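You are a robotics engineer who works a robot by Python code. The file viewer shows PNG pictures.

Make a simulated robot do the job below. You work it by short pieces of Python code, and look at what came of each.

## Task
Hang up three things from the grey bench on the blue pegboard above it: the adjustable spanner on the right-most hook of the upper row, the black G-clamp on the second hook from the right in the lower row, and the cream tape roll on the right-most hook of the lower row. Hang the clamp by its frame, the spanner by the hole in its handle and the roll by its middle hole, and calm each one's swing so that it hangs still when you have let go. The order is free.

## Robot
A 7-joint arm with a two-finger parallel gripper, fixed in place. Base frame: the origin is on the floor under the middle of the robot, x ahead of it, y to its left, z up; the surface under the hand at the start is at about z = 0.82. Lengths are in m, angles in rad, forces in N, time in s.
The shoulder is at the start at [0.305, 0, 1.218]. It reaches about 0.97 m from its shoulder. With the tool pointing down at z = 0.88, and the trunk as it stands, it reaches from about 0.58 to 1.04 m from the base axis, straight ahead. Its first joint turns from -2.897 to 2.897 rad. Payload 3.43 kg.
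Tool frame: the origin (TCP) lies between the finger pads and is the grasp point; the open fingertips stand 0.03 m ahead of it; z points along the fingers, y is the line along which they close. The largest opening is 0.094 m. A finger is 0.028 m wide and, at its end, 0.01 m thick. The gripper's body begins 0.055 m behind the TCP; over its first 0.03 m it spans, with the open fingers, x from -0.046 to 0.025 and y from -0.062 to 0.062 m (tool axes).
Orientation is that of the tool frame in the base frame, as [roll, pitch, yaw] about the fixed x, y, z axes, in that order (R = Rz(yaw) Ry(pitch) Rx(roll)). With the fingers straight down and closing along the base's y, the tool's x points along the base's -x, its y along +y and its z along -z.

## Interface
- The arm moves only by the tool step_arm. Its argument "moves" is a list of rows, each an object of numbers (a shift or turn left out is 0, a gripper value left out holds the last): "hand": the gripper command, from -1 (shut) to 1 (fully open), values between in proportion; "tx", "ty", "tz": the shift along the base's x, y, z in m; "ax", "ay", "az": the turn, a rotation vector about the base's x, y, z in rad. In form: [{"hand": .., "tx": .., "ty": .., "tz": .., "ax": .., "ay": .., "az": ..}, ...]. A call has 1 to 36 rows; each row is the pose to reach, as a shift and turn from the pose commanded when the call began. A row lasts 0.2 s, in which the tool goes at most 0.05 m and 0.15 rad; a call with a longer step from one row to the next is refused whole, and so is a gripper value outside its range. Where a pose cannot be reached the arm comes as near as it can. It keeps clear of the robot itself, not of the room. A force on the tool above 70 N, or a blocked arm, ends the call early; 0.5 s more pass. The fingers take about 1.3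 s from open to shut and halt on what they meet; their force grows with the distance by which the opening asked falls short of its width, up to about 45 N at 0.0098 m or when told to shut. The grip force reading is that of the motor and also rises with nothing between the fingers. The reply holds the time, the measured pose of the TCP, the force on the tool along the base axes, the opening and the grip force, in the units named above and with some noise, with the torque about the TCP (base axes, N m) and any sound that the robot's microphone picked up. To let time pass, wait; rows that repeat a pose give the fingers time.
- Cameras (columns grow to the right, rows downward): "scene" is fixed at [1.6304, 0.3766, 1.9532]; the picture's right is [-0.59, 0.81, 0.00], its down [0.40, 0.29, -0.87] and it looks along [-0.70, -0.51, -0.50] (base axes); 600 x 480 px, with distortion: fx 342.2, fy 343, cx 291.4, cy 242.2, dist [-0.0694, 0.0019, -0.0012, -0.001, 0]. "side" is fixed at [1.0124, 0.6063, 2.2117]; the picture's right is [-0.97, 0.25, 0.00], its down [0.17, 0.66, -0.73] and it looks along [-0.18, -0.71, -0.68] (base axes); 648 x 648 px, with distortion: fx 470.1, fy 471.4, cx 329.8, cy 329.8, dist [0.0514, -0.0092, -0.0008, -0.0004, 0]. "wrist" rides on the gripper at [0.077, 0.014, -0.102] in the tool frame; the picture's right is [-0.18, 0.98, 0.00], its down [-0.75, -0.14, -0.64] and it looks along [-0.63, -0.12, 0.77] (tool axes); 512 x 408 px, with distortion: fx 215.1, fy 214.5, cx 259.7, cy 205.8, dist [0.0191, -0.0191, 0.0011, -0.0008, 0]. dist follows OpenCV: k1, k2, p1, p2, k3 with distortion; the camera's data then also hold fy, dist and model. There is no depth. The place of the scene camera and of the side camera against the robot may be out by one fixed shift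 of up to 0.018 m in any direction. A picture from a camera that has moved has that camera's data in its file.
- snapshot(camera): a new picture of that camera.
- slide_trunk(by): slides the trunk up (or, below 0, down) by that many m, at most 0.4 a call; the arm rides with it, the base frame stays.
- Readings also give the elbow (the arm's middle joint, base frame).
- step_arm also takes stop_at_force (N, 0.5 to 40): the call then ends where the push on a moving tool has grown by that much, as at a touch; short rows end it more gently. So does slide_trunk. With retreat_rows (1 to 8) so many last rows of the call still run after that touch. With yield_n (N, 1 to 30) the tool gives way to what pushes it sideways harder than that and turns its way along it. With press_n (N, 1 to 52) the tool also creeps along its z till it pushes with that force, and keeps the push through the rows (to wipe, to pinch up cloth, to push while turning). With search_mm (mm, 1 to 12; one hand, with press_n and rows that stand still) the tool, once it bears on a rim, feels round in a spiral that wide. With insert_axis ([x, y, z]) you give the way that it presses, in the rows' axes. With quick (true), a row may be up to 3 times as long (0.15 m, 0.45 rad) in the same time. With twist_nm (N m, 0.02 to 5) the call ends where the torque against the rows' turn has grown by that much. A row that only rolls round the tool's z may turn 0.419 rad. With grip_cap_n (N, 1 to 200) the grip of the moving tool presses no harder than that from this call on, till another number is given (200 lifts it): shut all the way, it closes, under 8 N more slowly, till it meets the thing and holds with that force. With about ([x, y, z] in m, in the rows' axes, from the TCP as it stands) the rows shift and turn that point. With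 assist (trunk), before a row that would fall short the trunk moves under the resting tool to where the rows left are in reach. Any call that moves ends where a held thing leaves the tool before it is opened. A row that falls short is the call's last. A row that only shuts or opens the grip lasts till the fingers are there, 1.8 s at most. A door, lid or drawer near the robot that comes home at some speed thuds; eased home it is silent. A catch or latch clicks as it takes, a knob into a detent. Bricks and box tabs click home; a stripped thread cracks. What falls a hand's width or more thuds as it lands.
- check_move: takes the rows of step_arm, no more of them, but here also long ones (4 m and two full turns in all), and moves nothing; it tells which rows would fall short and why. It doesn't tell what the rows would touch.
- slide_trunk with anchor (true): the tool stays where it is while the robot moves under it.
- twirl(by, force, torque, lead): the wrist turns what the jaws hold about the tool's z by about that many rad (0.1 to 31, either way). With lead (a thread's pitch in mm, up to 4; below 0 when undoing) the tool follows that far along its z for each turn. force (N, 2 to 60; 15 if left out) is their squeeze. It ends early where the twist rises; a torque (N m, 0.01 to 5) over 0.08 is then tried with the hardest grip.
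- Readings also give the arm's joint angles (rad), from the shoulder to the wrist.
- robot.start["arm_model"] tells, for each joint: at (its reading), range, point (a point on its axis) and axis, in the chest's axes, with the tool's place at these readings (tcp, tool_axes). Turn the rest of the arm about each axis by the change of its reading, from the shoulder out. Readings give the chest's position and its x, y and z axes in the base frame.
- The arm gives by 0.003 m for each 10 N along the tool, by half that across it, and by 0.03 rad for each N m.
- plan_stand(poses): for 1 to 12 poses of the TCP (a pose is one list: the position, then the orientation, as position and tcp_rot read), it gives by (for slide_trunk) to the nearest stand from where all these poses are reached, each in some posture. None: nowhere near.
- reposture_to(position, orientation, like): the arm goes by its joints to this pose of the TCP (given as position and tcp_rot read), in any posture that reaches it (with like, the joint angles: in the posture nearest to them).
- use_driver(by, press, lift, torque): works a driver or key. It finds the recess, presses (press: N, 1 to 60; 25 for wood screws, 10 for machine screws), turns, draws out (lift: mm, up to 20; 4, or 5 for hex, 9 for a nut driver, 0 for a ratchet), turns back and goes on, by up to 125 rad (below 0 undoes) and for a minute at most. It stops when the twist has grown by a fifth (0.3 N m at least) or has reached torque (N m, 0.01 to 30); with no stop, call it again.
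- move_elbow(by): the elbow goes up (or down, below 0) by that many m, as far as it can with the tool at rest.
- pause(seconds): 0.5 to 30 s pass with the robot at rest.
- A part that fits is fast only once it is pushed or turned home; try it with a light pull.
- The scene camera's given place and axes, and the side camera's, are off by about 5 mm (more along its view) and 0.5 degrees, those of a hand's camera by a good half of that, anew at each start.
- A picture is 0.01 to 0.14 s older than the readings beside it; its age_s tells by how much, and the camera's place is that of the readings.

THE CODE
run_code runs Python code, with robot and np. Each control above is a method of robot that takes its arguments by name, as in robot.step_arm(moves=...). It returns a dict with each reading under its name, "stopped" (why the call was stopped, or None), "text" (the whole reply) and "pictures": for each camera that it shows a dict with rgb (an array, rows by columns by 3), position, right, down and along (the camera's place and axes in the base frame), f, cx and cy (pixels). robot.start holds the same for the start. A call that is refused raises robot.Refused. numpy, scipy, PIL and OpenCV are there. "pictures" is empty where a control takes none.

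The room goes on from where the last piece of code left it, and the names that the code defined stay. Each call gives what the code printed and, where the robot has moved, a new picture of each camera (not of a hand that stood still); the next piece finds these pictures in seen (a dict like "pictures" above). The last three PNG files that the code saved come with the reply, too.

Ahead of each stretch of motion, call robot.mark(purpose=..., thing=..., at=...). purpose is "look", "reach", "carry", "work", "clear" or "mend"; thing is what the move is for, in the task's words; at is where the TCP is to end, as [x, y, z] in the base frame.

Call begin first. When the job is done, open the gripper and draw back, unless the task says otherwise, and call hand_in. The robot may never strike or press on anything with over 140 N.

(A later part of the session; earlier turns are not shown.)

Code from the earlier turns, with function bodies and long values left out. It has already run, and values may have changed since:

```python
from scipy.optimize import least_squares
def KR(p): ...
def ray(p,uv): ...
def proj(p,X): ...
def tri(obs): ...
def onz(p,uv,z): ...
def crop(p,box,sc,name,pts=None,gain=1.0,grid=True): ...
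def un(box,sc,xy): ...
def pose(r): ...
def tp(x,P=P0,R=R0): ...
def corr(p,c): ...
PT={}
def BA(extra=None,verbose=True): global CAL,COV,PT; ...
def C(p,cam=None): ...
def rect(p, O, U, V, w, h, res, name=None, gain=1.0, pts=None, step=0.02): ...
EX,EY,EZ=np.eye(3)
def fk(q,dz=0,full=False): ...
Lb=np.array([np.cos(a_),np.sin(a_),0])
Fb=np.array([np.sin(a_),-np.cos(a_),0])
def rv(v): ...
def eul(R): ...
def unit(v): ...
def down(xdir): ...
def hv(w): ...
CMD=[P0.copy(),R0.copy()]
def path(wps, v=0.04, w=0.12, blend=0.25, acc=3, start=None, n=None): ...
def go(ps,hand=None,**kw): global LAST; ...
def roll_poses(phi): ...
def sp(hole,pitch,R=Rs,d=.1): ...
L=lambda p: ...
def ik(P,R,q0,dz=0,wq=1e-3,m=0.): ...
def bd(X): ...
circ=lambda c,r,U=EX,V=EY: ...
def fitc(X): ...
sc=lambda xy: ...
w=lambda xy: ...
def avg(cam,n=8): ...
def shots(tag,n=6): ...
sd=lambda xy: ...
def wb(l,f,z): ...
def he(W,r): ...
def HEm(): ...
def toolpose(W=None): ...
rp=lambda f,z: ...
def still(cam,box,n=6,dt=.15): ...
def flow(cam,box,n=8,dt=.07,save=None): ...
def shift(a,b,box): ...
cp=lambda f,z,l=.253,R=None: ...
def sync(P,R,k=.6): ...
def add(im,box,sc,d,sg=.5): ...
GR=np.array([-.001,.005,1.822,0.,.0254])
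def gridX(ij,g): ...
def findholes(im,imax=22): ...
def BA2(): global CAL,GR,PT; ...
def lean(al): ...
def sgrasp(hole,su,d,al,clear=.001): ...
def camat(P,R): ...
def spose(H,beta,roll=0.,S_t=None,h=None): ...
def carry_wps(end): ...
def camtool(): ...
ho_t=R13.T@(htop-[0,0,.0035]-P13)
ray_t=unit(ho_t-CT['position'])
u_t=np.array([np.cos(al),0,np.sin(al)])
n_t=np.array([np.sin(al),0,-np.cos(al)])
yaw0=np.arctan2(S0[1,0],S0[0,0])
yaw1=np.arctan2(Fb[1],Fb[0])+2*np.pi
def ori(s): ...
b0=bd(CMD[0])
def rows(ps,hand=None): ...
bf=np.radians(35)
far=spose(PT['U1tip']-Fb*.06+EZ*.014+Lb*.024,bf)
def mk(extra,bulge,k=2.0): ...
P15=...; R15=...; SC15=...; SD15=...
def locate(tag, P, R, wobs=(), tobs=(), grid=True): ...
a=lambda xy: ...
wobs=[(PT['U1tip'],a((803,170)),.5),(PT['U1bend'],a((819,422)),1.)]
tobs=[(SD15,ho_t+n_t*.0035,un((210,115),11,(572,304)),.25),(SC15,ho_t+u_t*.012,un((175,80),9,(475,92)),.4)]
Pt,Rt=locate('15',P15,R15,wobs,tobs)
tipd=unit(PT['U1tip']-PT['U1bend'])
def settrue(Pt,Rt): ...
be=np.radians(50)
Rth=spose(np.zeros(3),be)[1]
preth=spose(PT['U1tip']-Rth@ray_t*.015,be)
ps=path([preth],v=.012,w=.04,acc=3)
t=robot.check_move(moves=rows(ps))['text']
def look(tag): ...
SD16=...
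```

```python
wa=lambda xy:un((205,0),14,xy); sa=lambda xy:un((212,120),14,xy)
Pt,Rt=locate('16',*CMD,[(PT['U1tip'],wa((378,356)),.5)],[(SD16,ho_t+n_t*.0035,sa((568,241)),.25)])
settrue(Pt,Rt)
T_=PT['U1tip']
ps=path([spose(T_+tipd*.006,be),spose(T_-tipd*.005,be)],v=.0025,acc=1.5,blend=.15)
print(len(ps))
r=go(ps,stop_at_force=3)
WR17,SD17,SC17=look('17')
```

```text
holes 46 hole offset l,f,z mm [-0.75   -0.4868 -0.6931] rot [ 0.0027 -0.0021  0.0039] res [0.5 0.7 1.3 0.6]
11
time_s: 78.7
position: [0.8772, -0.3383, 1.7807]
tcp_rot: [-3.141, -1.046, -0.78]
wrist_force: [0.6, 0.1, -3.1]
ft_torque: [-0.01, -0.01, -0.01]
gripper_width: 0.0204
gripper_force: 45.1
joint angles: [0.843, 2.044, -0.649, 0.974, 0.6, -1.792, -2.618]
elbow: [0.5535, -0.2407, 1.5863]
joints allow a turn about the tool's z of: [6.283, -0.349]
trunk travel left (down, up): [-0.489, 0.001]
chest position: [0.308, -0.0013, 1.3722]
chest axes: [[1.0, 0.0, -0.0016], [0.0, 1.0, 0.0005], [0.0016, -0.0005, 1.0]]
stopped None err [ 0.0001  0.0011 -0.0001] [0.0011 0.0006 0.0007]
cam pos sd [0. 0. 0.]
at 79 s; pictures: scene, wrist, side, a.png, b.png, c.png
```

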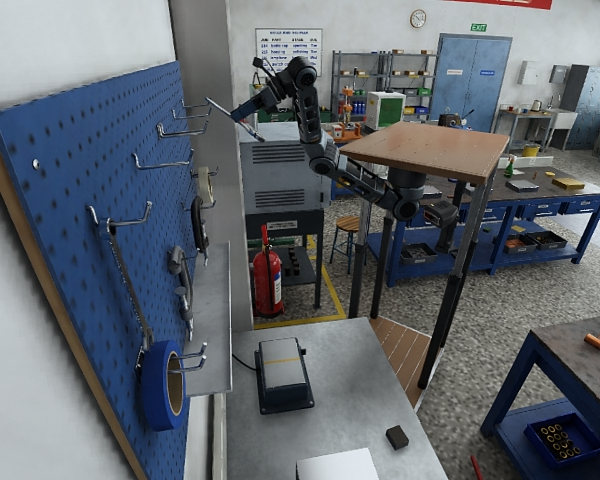

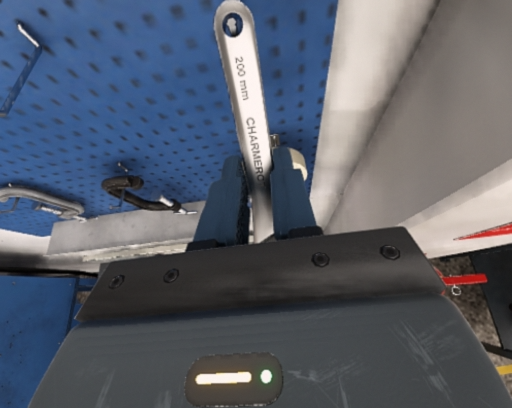

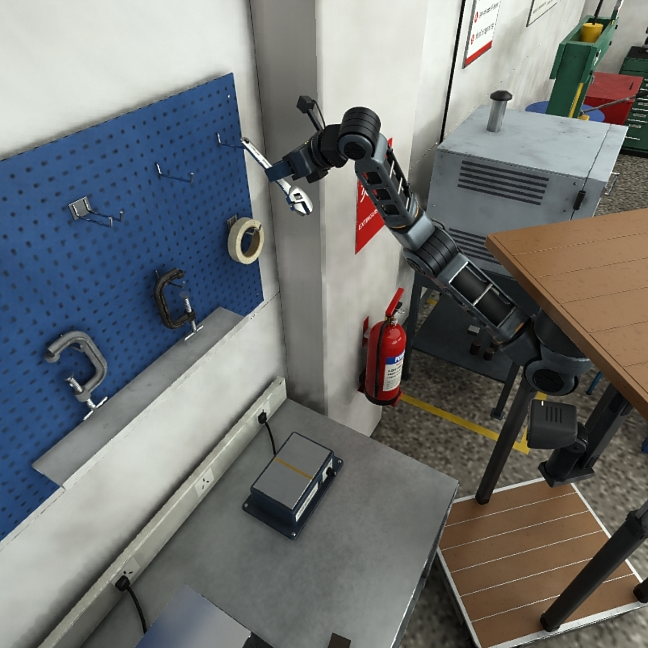

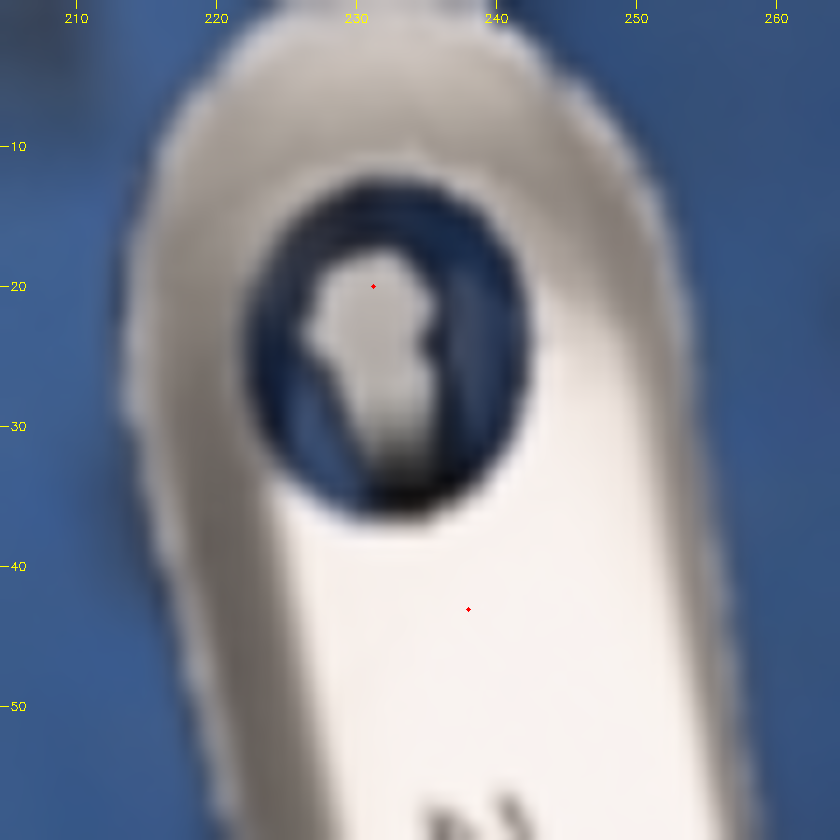

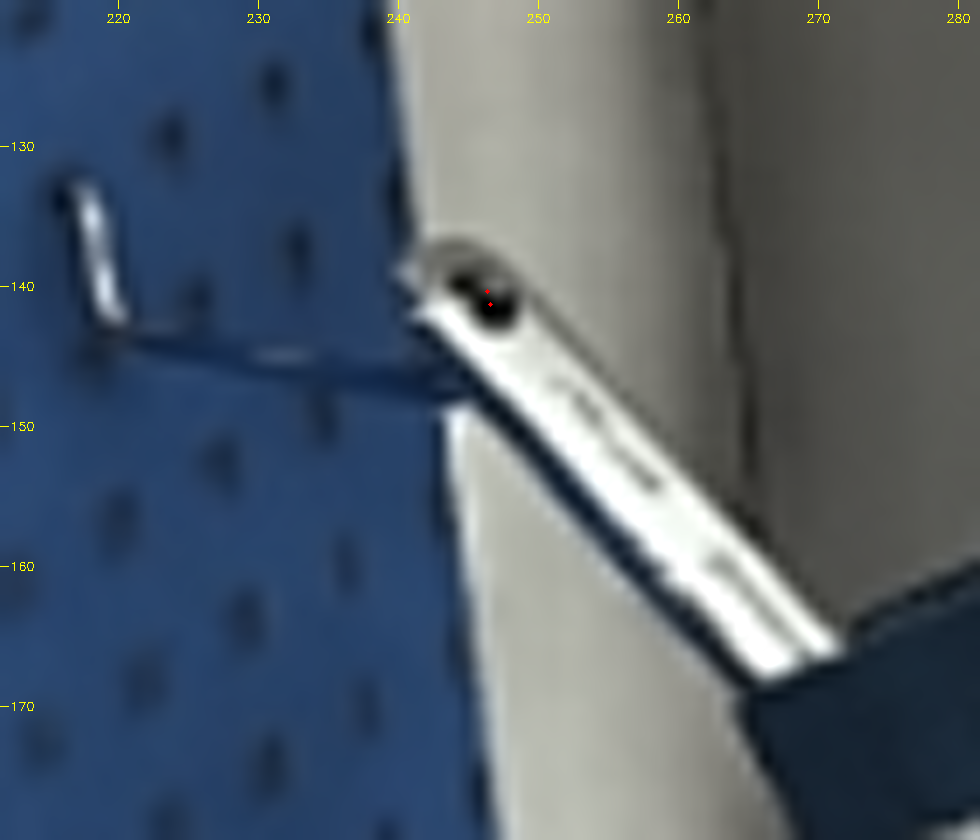

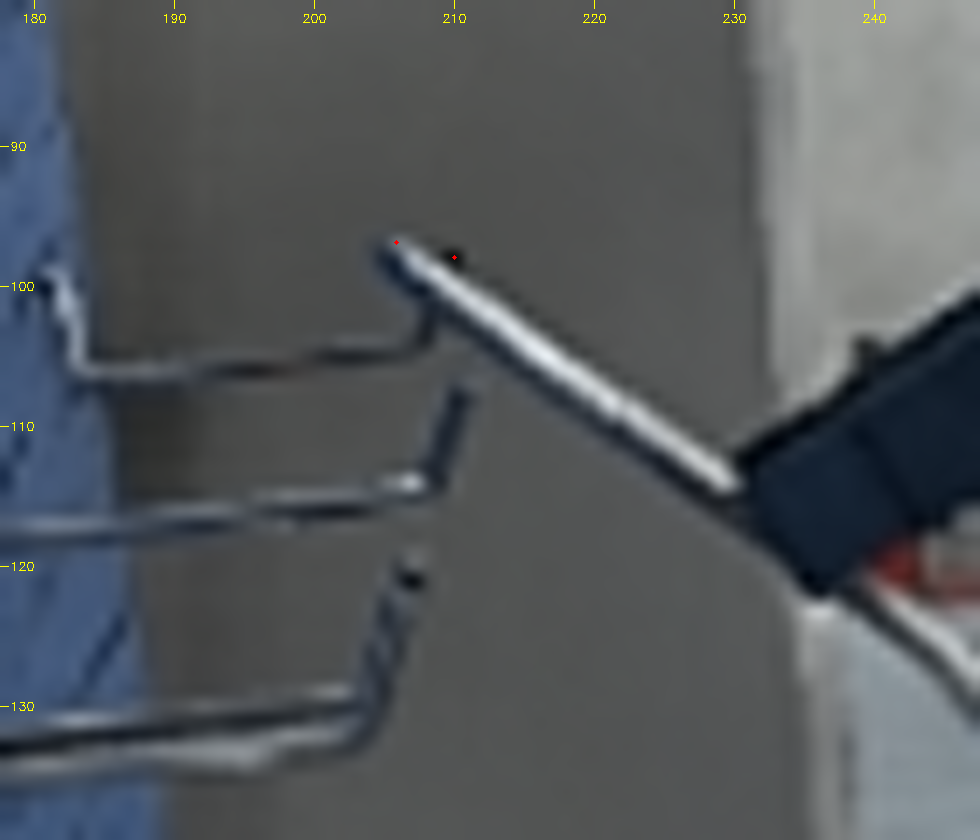

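```python
Pt,Rt=locate('17',*CMD,[(PT['U1tip'],wa((373,303)),.5)],[(SD17,ho_t+n_t*.0035,sa((484,297)),.3)])
settrue(Pt,Rt)
tip2,bend2,base2=[bd(PT[k])[1:] for k in('U1tip','U1bend','U1base')]
wire=np.r_[np.linspace(tip2,bend2,60),np.linspace(bend2,base2,200)]
def clr(h,b):
    u=np.array([np.sin(b),np.cos(b)]); n=np.array([-np.cos(b),np.sin(b)])
    a=(wire-h)@u; c=np.abs((wire-h)@n)
    d1=np.hypot(np.maximum(np.maximum(.0055-a,a-.012),0),np.maximum(c-.0036,0)); d2=np.hypot(np.maximum(a+.0055,0),np.maximum(c-.0036,0))
    return d1.min()-.00225,d2.min()-.00225
td=unit(tip2-bend2); sdn=unit(base2-bend2); plan=[]
for s,b in[(-.010,50),(-.007,49),(-.005,47),(-.003,43),(-.0015,39),(0,35),(.0015,31),(.003,27),(.005,23),(.008,20),(.011,18)]:
    b=np.radians(b); h0=bend2+(td*-s if s<0 else sdn*s); u=np.array([np.sin(b),np.cos(b)])
    o=max(np.arange(-.003,.003,.0001),key=lambda o:min(clr(h0+u*o,b))); h=h0+u*o; plan.append((h,b)); print(s,round(o,4),h,np.round(clr(h,b),4))
```

```text
holes 41 hole offset l,f,z mm [-0.0671  0.2114  0.5884] rot [ 0.0026 -0.0024  0.003 ] res [0.3 0.6 1.  0.7]
-0.01 -0.0 [-0.0759  1.8155] [0.0021 0.0021]
-0.007 -0.0 [-0.0747  1.8127] [0.002 0.002]
-0.005 -0.0 [-0.0738  1.8109] [0.0018 0.0018]
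-0.003 0.0003 [-0.0728  1.8093] [0.0017 0.0018]
-0.0015 0.0008 [-0.0719  1.8083] [0.0018 0.0018]
0 0.0015 [-0.0709  1.8076] [0.0018 0.0018]
0.0015 0.0008 [-0.0699  1.807 ] [0.0017 0.0018]
0.003 0.0004 [-0.0686  1.8065] [0.0017 0.0016]
0.005 -0.0 [-0.0668  1.8061] [0.0017 0.0017]
0.008 -0.0 [-0.0638  1.8059] [0.002 0.002]
0.011 -0.0 [-0.0608  1.8057] [0.0022 0.0022]
at 79 s; pictures: none, as the robot has not moved
```

```python
lU=-.0009
ps=path([spose(wb(lU,h[0],h[1]),b) for h,b in plan],v=.0045,w=.035,acc=2,blend=.2)
t=robot.check_move(moves=rows(ps))['text']; print(len(ps),t)
print([round(1e3*min(clr(bd(P+R@ho_t)[1:],np.arcsin((R@n_t)[2]))),1) for P,R in ps])
if t.startswith('every'):
    r=go(ps,stop_at_force=4)
    WR18,SD18,SC18=look('18')
    crop(SC18,(175,85,265,210),8,'c.png',pts=proj(C(SC18),[CMD[0]+CMD[1]@(ho_t+u_t*.012),CMD[0]+CMD[1]@(ho_t-u_t*.198),PT['U1tip'],PT['L1tip_far'],PT['L1tip_near']]))
```

```text
21 every row is in reach
[np.float64(1.7), np.float64(2.0), np.float64(2.0), np.float64(1.8), np.float64(1.6), np.float64(1.7), np.float64(1.7), np.float64(1.7), np.float64(1.7), np.float64(1.7), np.float64(1.7), np.float64(1.7), np.float64(1.7), np.float64(1.6), np.float64(1.6), np.float64(1.5), np.float64(1.7), np.float64(1.9), np.float64(2.0), np.float64(2.1), np.float64(2.2)]
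time_s: 83.2
position: [0.9121, -0.3723, 1.7261]
tcp_rot: [0.059, -1.54, 2.298]
wrist_force: [0.3, -1.1, -2.5]
ft_torque: [0.0, 0.07, -0.08]
gripper_width: 0.0204
gripper_force: 45.1
joint angles: [1.012, 1.716, -0.763, 1.459, 0.246, -1.382, -2.396]
elbow: [0.5368, -0.3183, 1.4591]
joints allow a turn about the tool's z of: [6.283, -0.873]
trunk travel left (down, up): [-0.489, 0.001]
chest position: [0.308, -0.0015, 1.3722]
chest axes: [[1.0, 0.0, -0.0017], [0.0, 1.0, 0.0007], [0.0017, -0.0007, 1.0]]
stopped None err [-0.0006  0.0022 -0.0013] [ 0.0016  0.0042 -0.0045]
cam pos sd [0. 0. 0.]
at 83 s; pictures: scene, wrist, side, a.png, b.png, c.png
```

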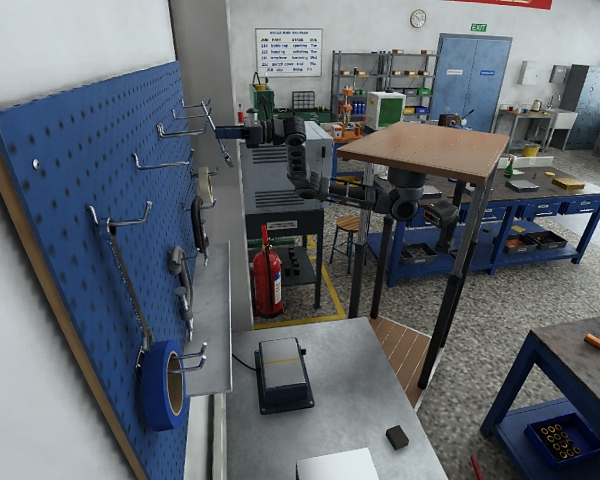

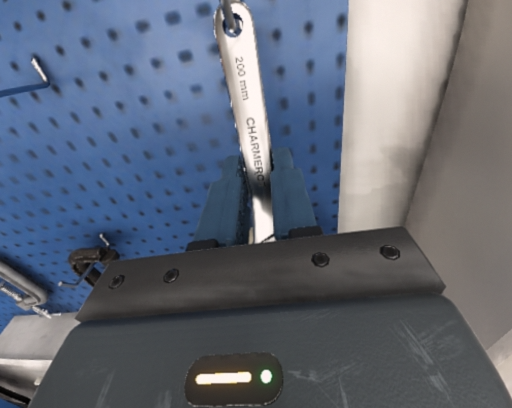

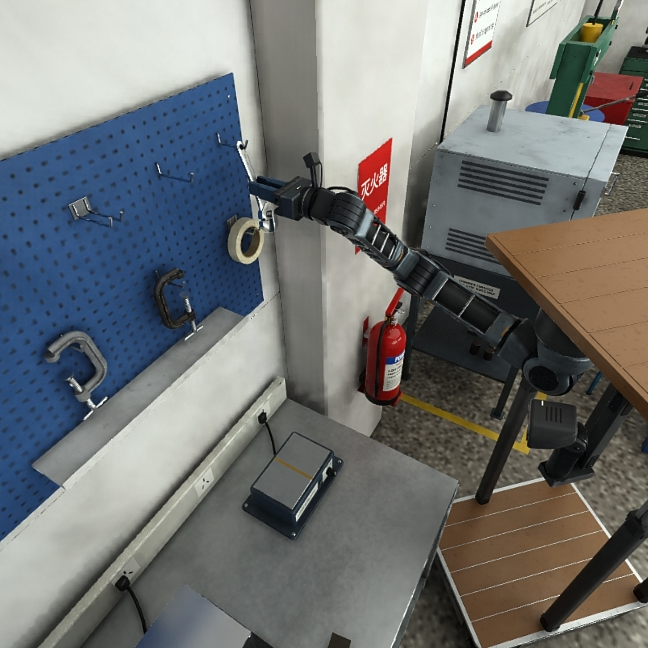

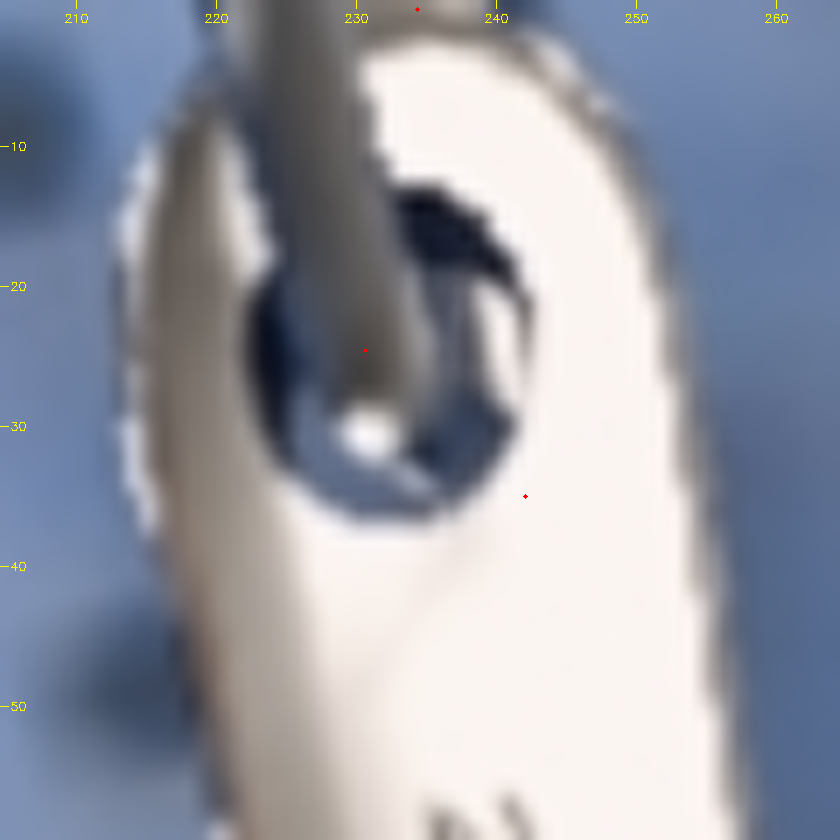

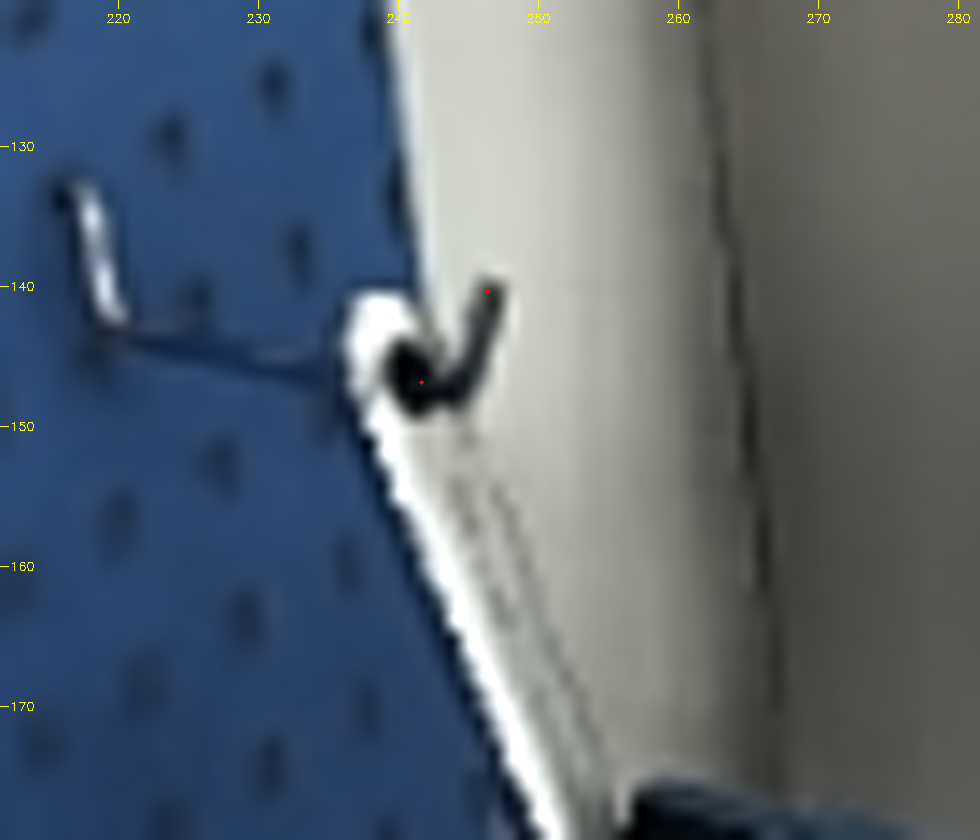

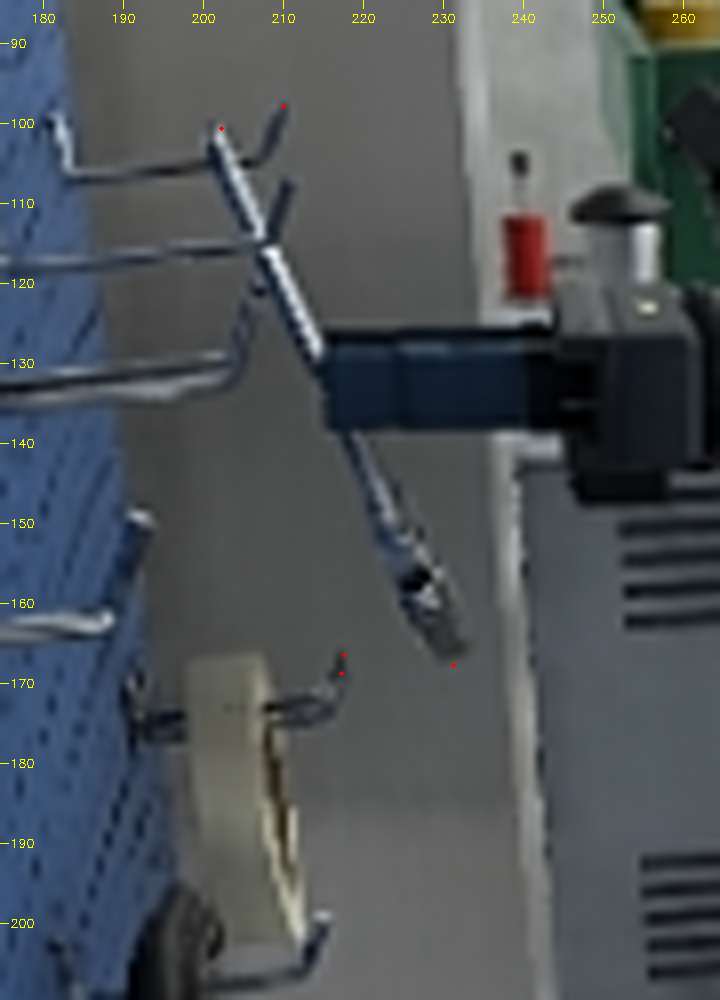

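```python
Pt,Rt=locate('18',*CMD,[(PT['U1bend'],wa((372,385)),1.)],[(SD18,ho_t+n_t*.0035,sa((413,378)),.35),(SC18,ho_t+u_t*.012,un((175,85),8,(215,123)),.5)])
settrue(Pt,Rt); print(bd(CMD[0]+CMD[1]@ho_t))
# head outline (right, along from hole) in mm
out=np.array([(-14,-137),(-21,-152),(-24,-161),(-22,-172),(-14,-188),(-9,-191),(-2,-167),(9,-170),(3,-195),(11,-196),(20,-190),(26,-181),(30,-162),(25,-138),(10,-129)])*1e-3
out=np.concatenate([np.linspace(a,b,8) for a,b in zip(out,np.roll(out,-1,0))])
head_t=np.concatenate([ho_t+np.outer(out[:,0]+.001,EY)+np.outer(out[:,1],u_t)+n_t*k for k in(-.007,0,.007)])
body_t=np.array([[x,y,z] for x,ys in((-.046,np.linspace(-.022,.022,7)),(-.022,np.linspace(-.062,.062,9))) for y in ys for z in np.linspace(-.045,-.09,6)])
L1w=np.concatenate([np.r_[np.linspace(wb(l,-.0798,1.6203),wb(l,-.072,1.6036),20),np.linspace(wb(l,-.072,1.6036),wb(l,0,1.5995),60)] for l in(-.012,.010)])
RC=wb(-.001,-.0378,1.5675); RN=rv(Lb*.058)@-Fb
def clear3(P,R):
    o=[]
    for pts in(head_t,body_t):
        X=pts@R.T+P; dw=np.linalg.norm(X[:,None]-L1w,axis=2).min()-.0021
        a=(X-RC)@RN; rr=np.linalg.norm(X-RC-np.outer(a,RN),axis=1); dr=np.hypot(np.maximum(abs(a)-.012,0),np.maximum(rr-.056,0)).min(); o+=[dw,dr]
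    return (1e3*np.array(o)).round(1)
zs=lambda f:np.interp(f,[bend2[0],base2[0]],[bend2[1],base2[1]])
Hh=lambda f,dz=0:wb(lU,f,zs(f)+dz)
for ro in(0,-.2,-.25,.2,.25):
    print(ro,bd(tp(ho_t-u_t*.19,*spose(Hh(-.057),0,ro)))[0].round(3),[clear3(*spose(Hh(-.057),np.radians(b),ro)) for b in(12,8,5,1)])
rings=np.r_[circ(RC+RN*.012,.056,Lb,np.cross(RN,Lb)),circ(RC-RN*.012,.056,Lb,np.cross(RN,Lb))]
crop(SC18,(185,140,245,210),14,'a.png',pts=proj(C(SC18),np.r_[rings,head_t[::4]@CMD[1].T+CMD[0]]))
crop(SD18,(215,195,295,275),12,'b.png',pts=proj(C(SD18),np.r_[rings,head_t[-120::2]@CMD[1].T+CMD[0]]))
```

```text
holes 51 hole offset l,f,z mm [-0.1993  1.0767  0.1685] rot [0.0055 0.0077 0.0045] res [-1.1 -1.8  0.6  0.2  0.6  1.1]
[-0.0011 -0.0597  1.8059]
0 -0.001 [array([  7.5,  41. ,  76.4, 104.5]), array([-0.4, 28.6, 65.5, 93.4]), array([-1.1, 19.3, 57.5, 85.1]), array([ 4.3,  6. , 47.3, 74. ])]
-0.2 -0.039 [array([ 11.6,  41.3,  75.8, 104.4]), array([ 8.9, 28.9, 64.8, 93.2]), array([ 8.4, 19.4, 56.7, 84.9]), array([13.9,  6.3, 46.4, 73.7])]
-0.25 -0.048 [array([ 17.8,  42. ,  76.3, 104.9]), array([16.2, 29.6, 65.4, 93.8]), array([15.9, 20.1, 57.3, 85.5]), array([19.3,  8.6, 47.1, 74.4])]
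0.2 0.037 [array([  7.2,  41. ,  75.7, 104.2]), array([ 1.6, 28.7, 64.7, 93.1]), array([-0.3, 19.3, 56.6, 84.7]), array([ 8.8,  6.1, 46.2, 73.5])]
0.25 0.046 [array([ 10.5,  41.3,  76. , 104.7]), array([ 7.4, 28.8, 65. , 93.6]), array([ 6.8, 19.3, 56.9, 85.2]), array([12.9,  6.2, 46.6, 74.1])]
at 83 s; pictures: a.png, b.png
```

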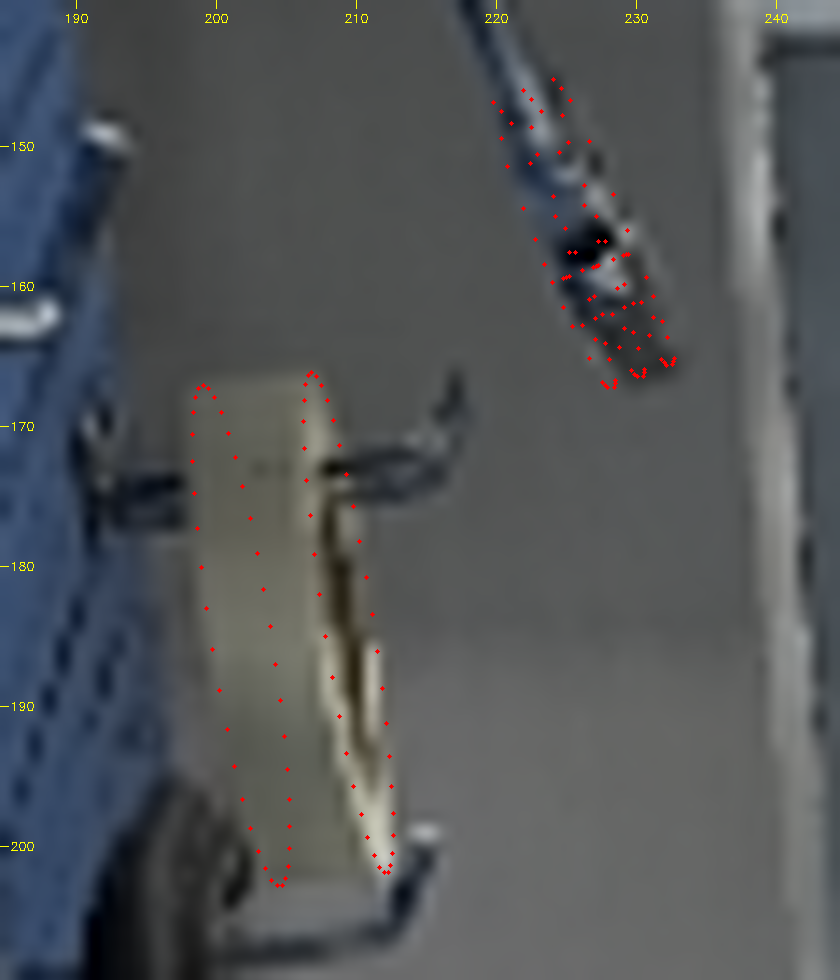

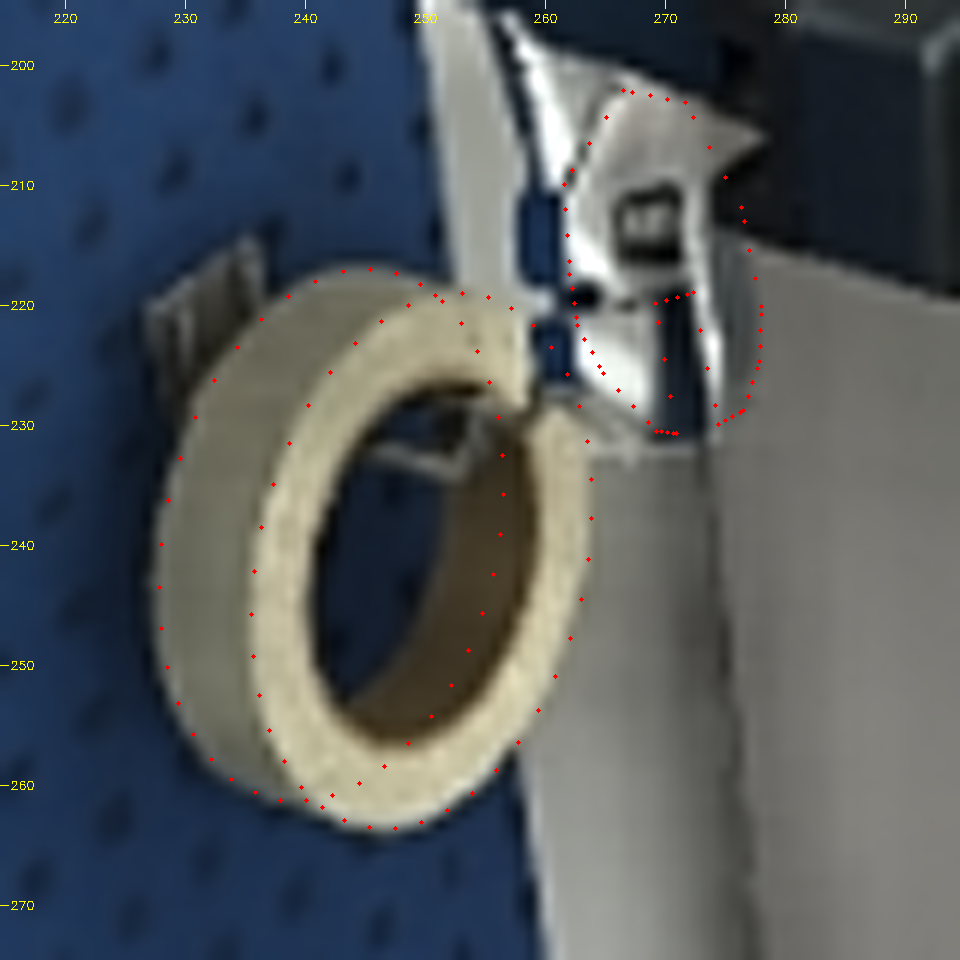

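```python
ps=path([spose(Hh(-.058),np.radians(10),-.2),spose(Hh(-.057),np.radians(3),-.2),spose(Hh(-.057),np.radians(.6),-.17)],v=.006,w=.04,acc=2,blend=.3)
t=robot.check_move(moves=rows(ps))['text']; print(len(ps),t,np.min([clear3(*p) for p in ps],0))
def look2(tag):
    W,S_,C_=shots(tag,8); P,R=CMD
    crop(W,(205,0,265,60),14,'a.png',pts=proj(camat(P,R),[PT['U1bend'],Hh(-.0606)]))
    crop(S_,(215,125,295,270),8,'b.png',pts=proj(C(S_),np.r_[[P+R@(ho_t+n_t*.0035)],head_t[-120::6]@R.T+P]))
    crop(C_,(180,90,250,210),10,'c.png',pts=proj(C(C_),np.r_[[P+R@(ho_t+u_t*.012)],head_t[::20]@R.T+P]))
    return W,S_,C_
if t.startswith('every'):
    r=go(ps,stop_at_force=4)
    WR19,SD19,SC19=look2('19')
```

```text
13 every row is in reach [ 7.7  5.  45.6 72.4]
time_s: 86.3
position: [0.9211, -0.4037, 1.7127]
tcp_rot: [0.484, -1.193, 1.909]
wrist_force: [-0.2, 0.4, -2.6]
ft_torque: [0.05, 0.02, 0.02]
gripper_width: 0.0204
gripper_force: 44.8
joint angles: [1.093, 1.593, -0.829, 1.504, 0.009, -1.021, -2.429]
elbow: [0.5167, -0.3435, 1.4103]
joints allow a turn about the tool's z of: [5.934, -1.047]
trunk travel left (down, up): [-0.489, 0.001]
chest position: [0.3079, -0.0016, 1.3721]
chest axes: [[1.0, 0.0, -0.0016], [0.0, 1.0, 0.0007], [0.0016, -0.0007, 1.0]]
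stopped None err [-0.0019  0.0026 -0.0035] [-0.0014  0.0022  0.0002]
cam pos sd [0. 0. 0.]
at 86 s; pictures: scene, wrist, side, a.png, b.png, c.png
```

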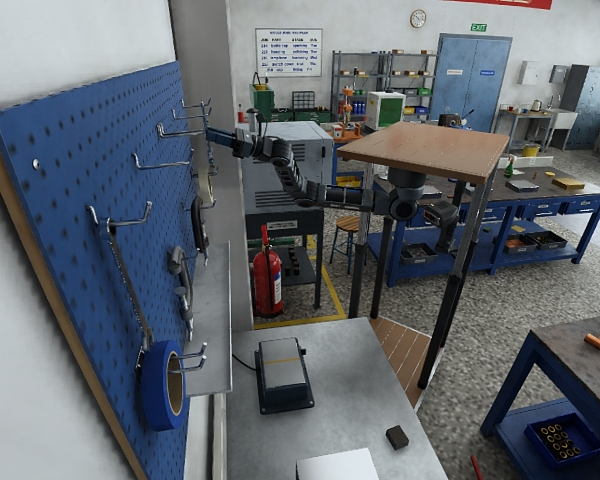

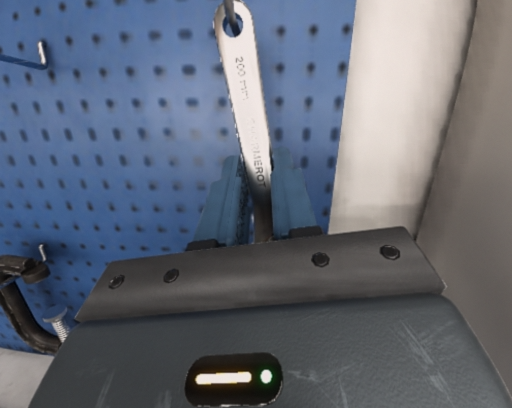

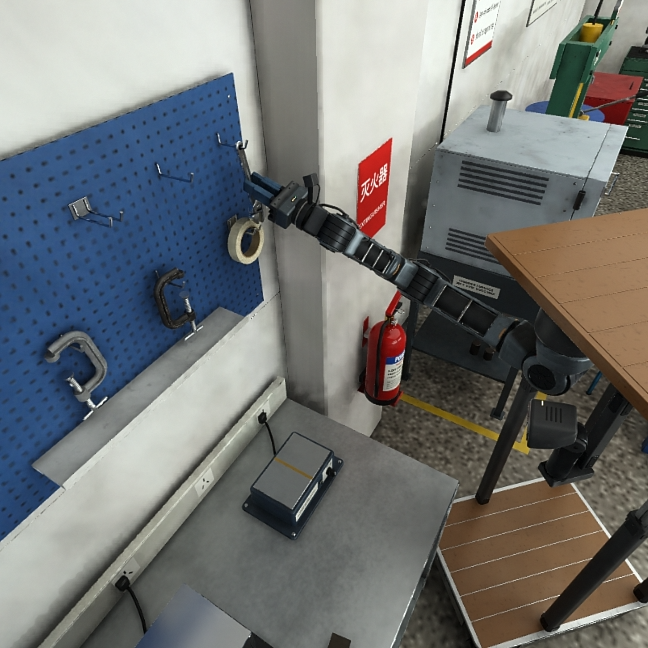

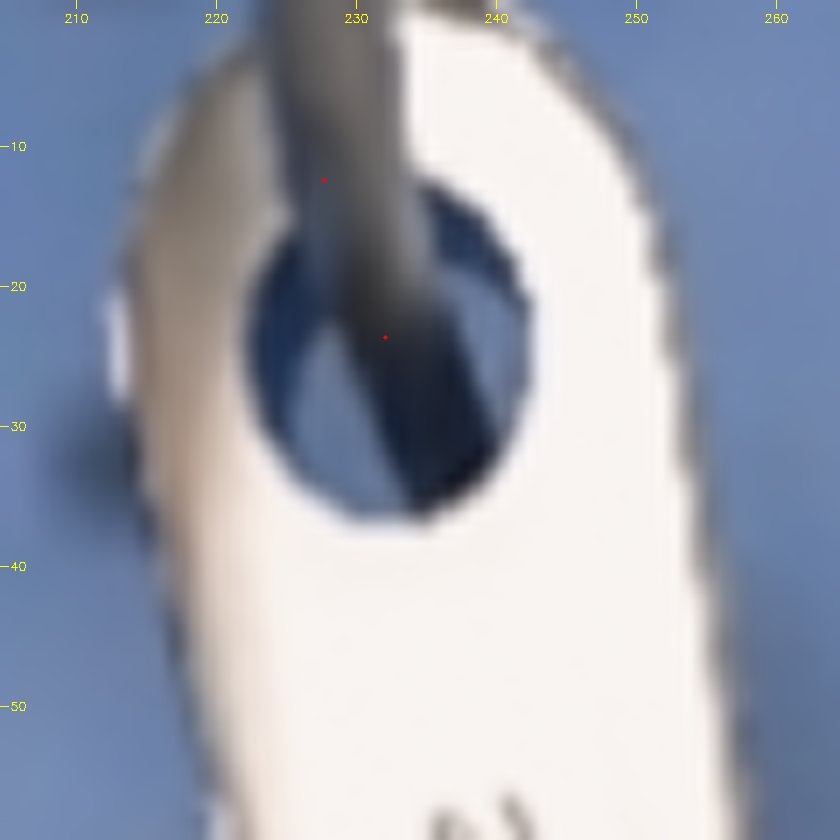

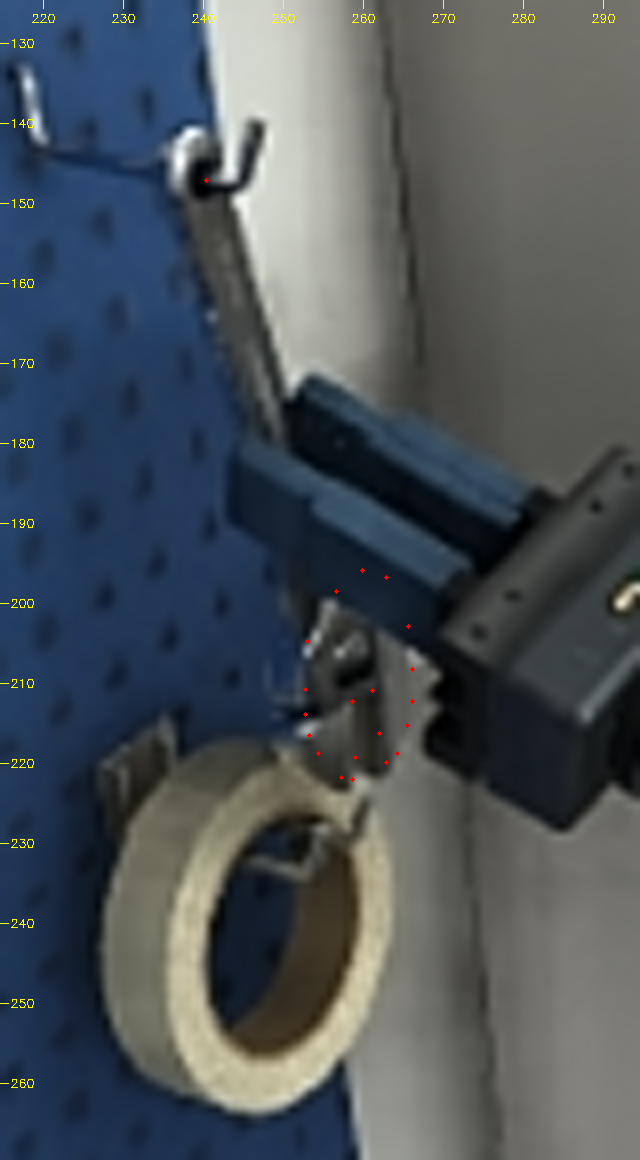

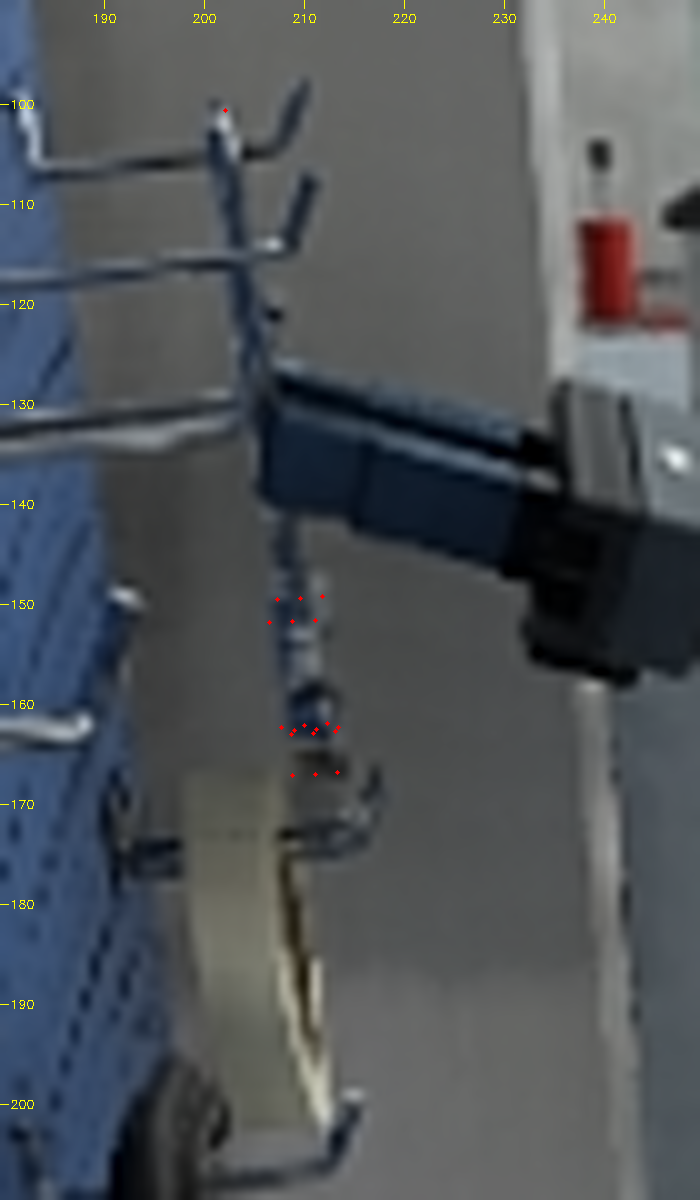

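```python
b_=np.radians(.5)
ps=path([spose(Hh(-.057),b_,.015)],v=.005,w=.035,acc=2)
ps+=[spose(Hh(-.057,dz),b_,.015) for dz in(-.001,-.002,-.0028,-.0035,-.0042)]
t=robot.check_move(moves=rows(ps))['text']; print(len(ps),t,[clear3(*p)[:2] for p in ps])
if t.startswith('every'):
    r=go(ps,stop_at_force=3.5)
    WR20,SD20,SC20=look2('20')
```

```text
13 every row is in reach [array([11.3,  4.9]), array([9.6, 4.8]), array([8.4, 4.7]), array([9.2, 4.6]), array([6.1, 4.5]), array([5. , 4.4]), array([4.2, 4.3]), array([4.4, 4.3]), array([3.4, 4.3]), array([2.5, 4.2]), array([1.8, 4.1]), array([1.2, 4.1]), array([0.7, 4.1])]
time_s: 89.7
position: [0.9338, -0.3917, 1.7105]
tcp_rot: [-0.036, -1.233, 2.393]
wrist_force: [0.2, 0.2, 0.8]
ft_torque: [-0.01, 0.02, -0.04]
gripper_width: 0.0204
gripper_force: 45.3
joint angles: [1.002, 1.557, -0.784, 1.482, -0.117, -1.084, -2.274]
elbow: [0.5467, -0.3244, 1.3968]
joints allow a turn about the tool's z of: [6.283, -1.222]
trunk travel left (down, up): [-0.489, 0.001]
chest position: [0.3079, -0.0014, 1.3721]
chest axes: [[1.0, 0.0, -0.0016], [0.0, 1.0, 0.0006], [0.0016, -0.0006, 1.0]]
stopped in row 13: the force on the tool changed by as much as was asked; the commanded pose now lies on the row's line, as far along as the tool got
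stopped stopped in row 13: the force on the tool changed by as much as was asked; the commanded pose now lies on the row's line, as far along as the tool got err [-0.001   0.0028  0.0001] [-0.0002  0.0041 -0.0022]
cam pos sd [0. 0. 0.]
at 90 s; pictures: scene, wrist, side, a.png, b.png, c.png
```

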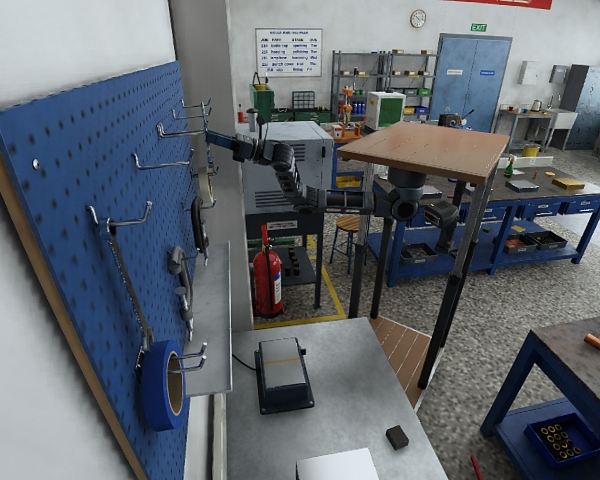

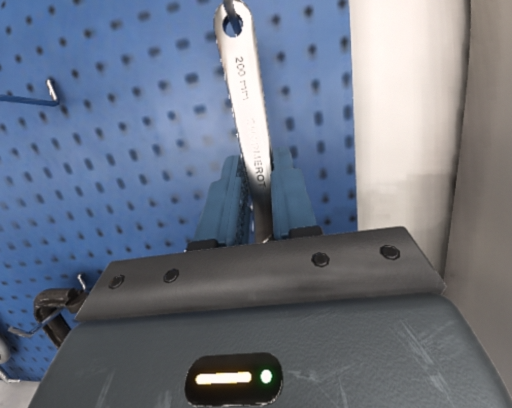

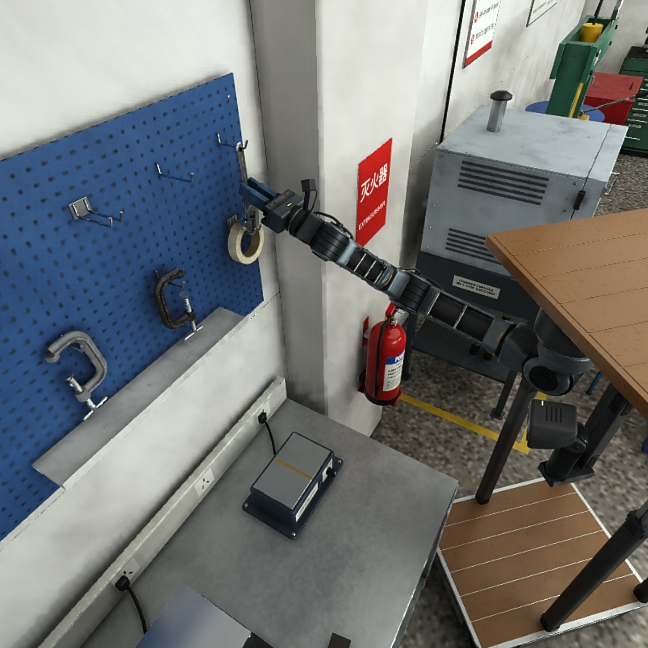

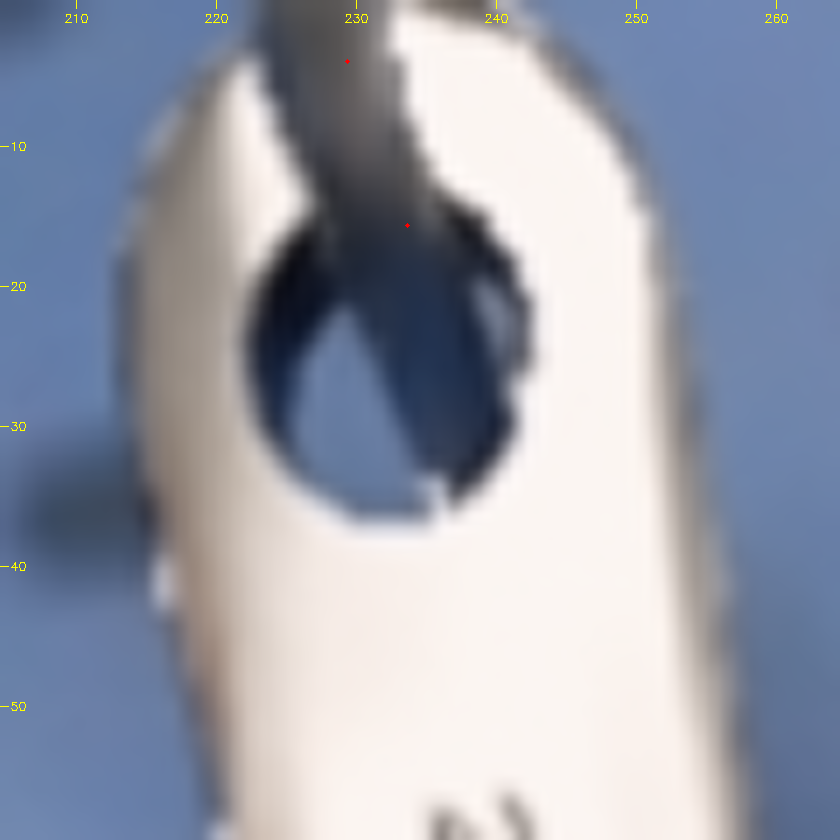

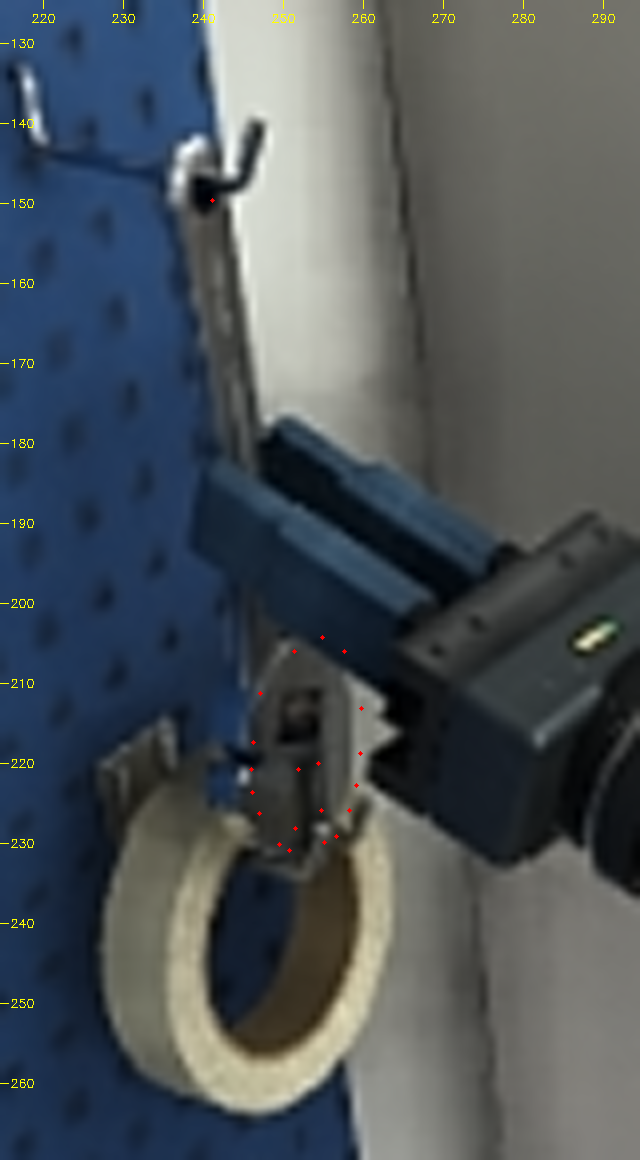

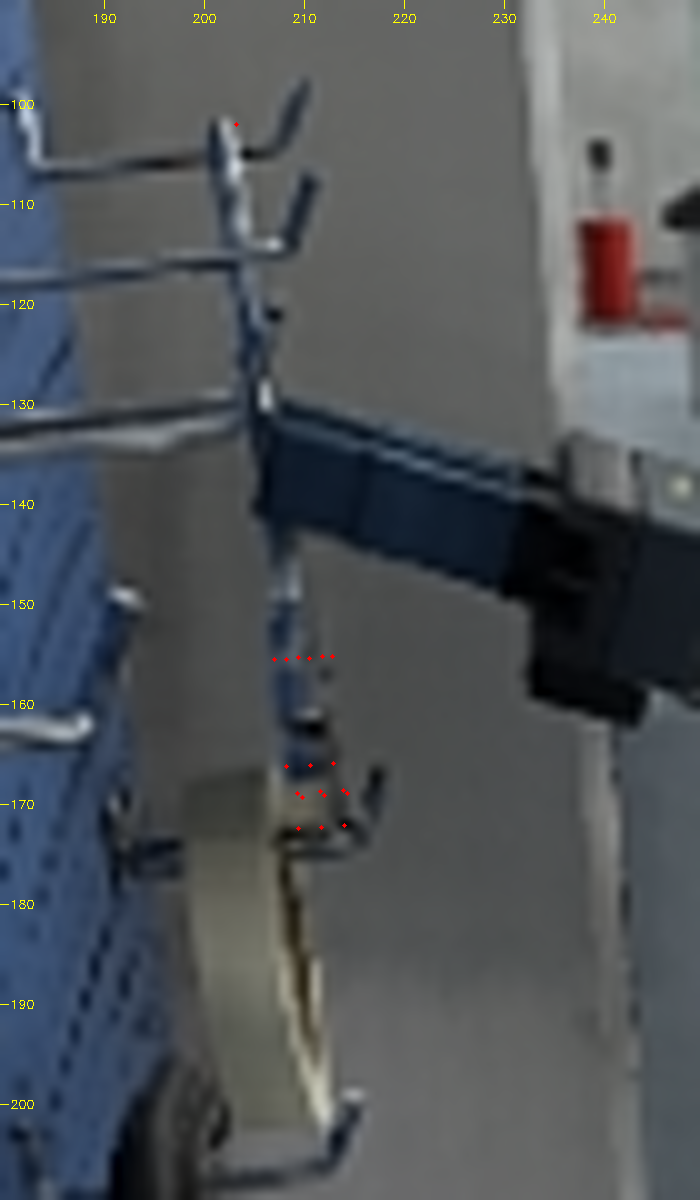

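```python
P,R=CMD
robot.mark(purpose='clear',thing='adjustable spanner',at=[float(x) for x in P-Fb*.16-EZ*.05])
r=go([tuple(CMD)]*4,hand=hv(.0245))
WR21,SD21,SC21=look2('21')
crop(WR21,(180,0,330,250),4,'a.png')
```

```text
time_s: 91.0
position: [0.9336, -0.3918, 1.7104]
tcp_rot: [-0.034, -1.232, 2.392]
wrist_force: [0.6, 0.4, 0.2]
mean force: [0.06, 0.17, 0.22]
ft_torque: [-0.01, 0.01, 0.0]
gripper_width: 0.0243
gripper_force: 0.0
joint angles: [1.004, 1.557, -0.784, 1.482, -0.115, -1.086, -2.276]
elbow: [0.5467, -0.3244, 1.3968]
joints allow a turn about the tool's z of: [6.283, -1.222]
trunk travel left (down, up): [-0.489, 0.001]
chest position: [0.3079, -0.0015, 1.3721]
chest axes: [[1.0, 0.0, -0.0016], [0.0, 1.0, 0.0006], [0.0016, -0.0006, 1.0]]
stopped None err [-0.0002 -0.0001 -0.0001] [-0.0012 -0.0003  0.0009]
cam pos sd [0. 0. 0.]
at 91 s; pictures: scene, wrist, side, b.png, c.png, a.png
```

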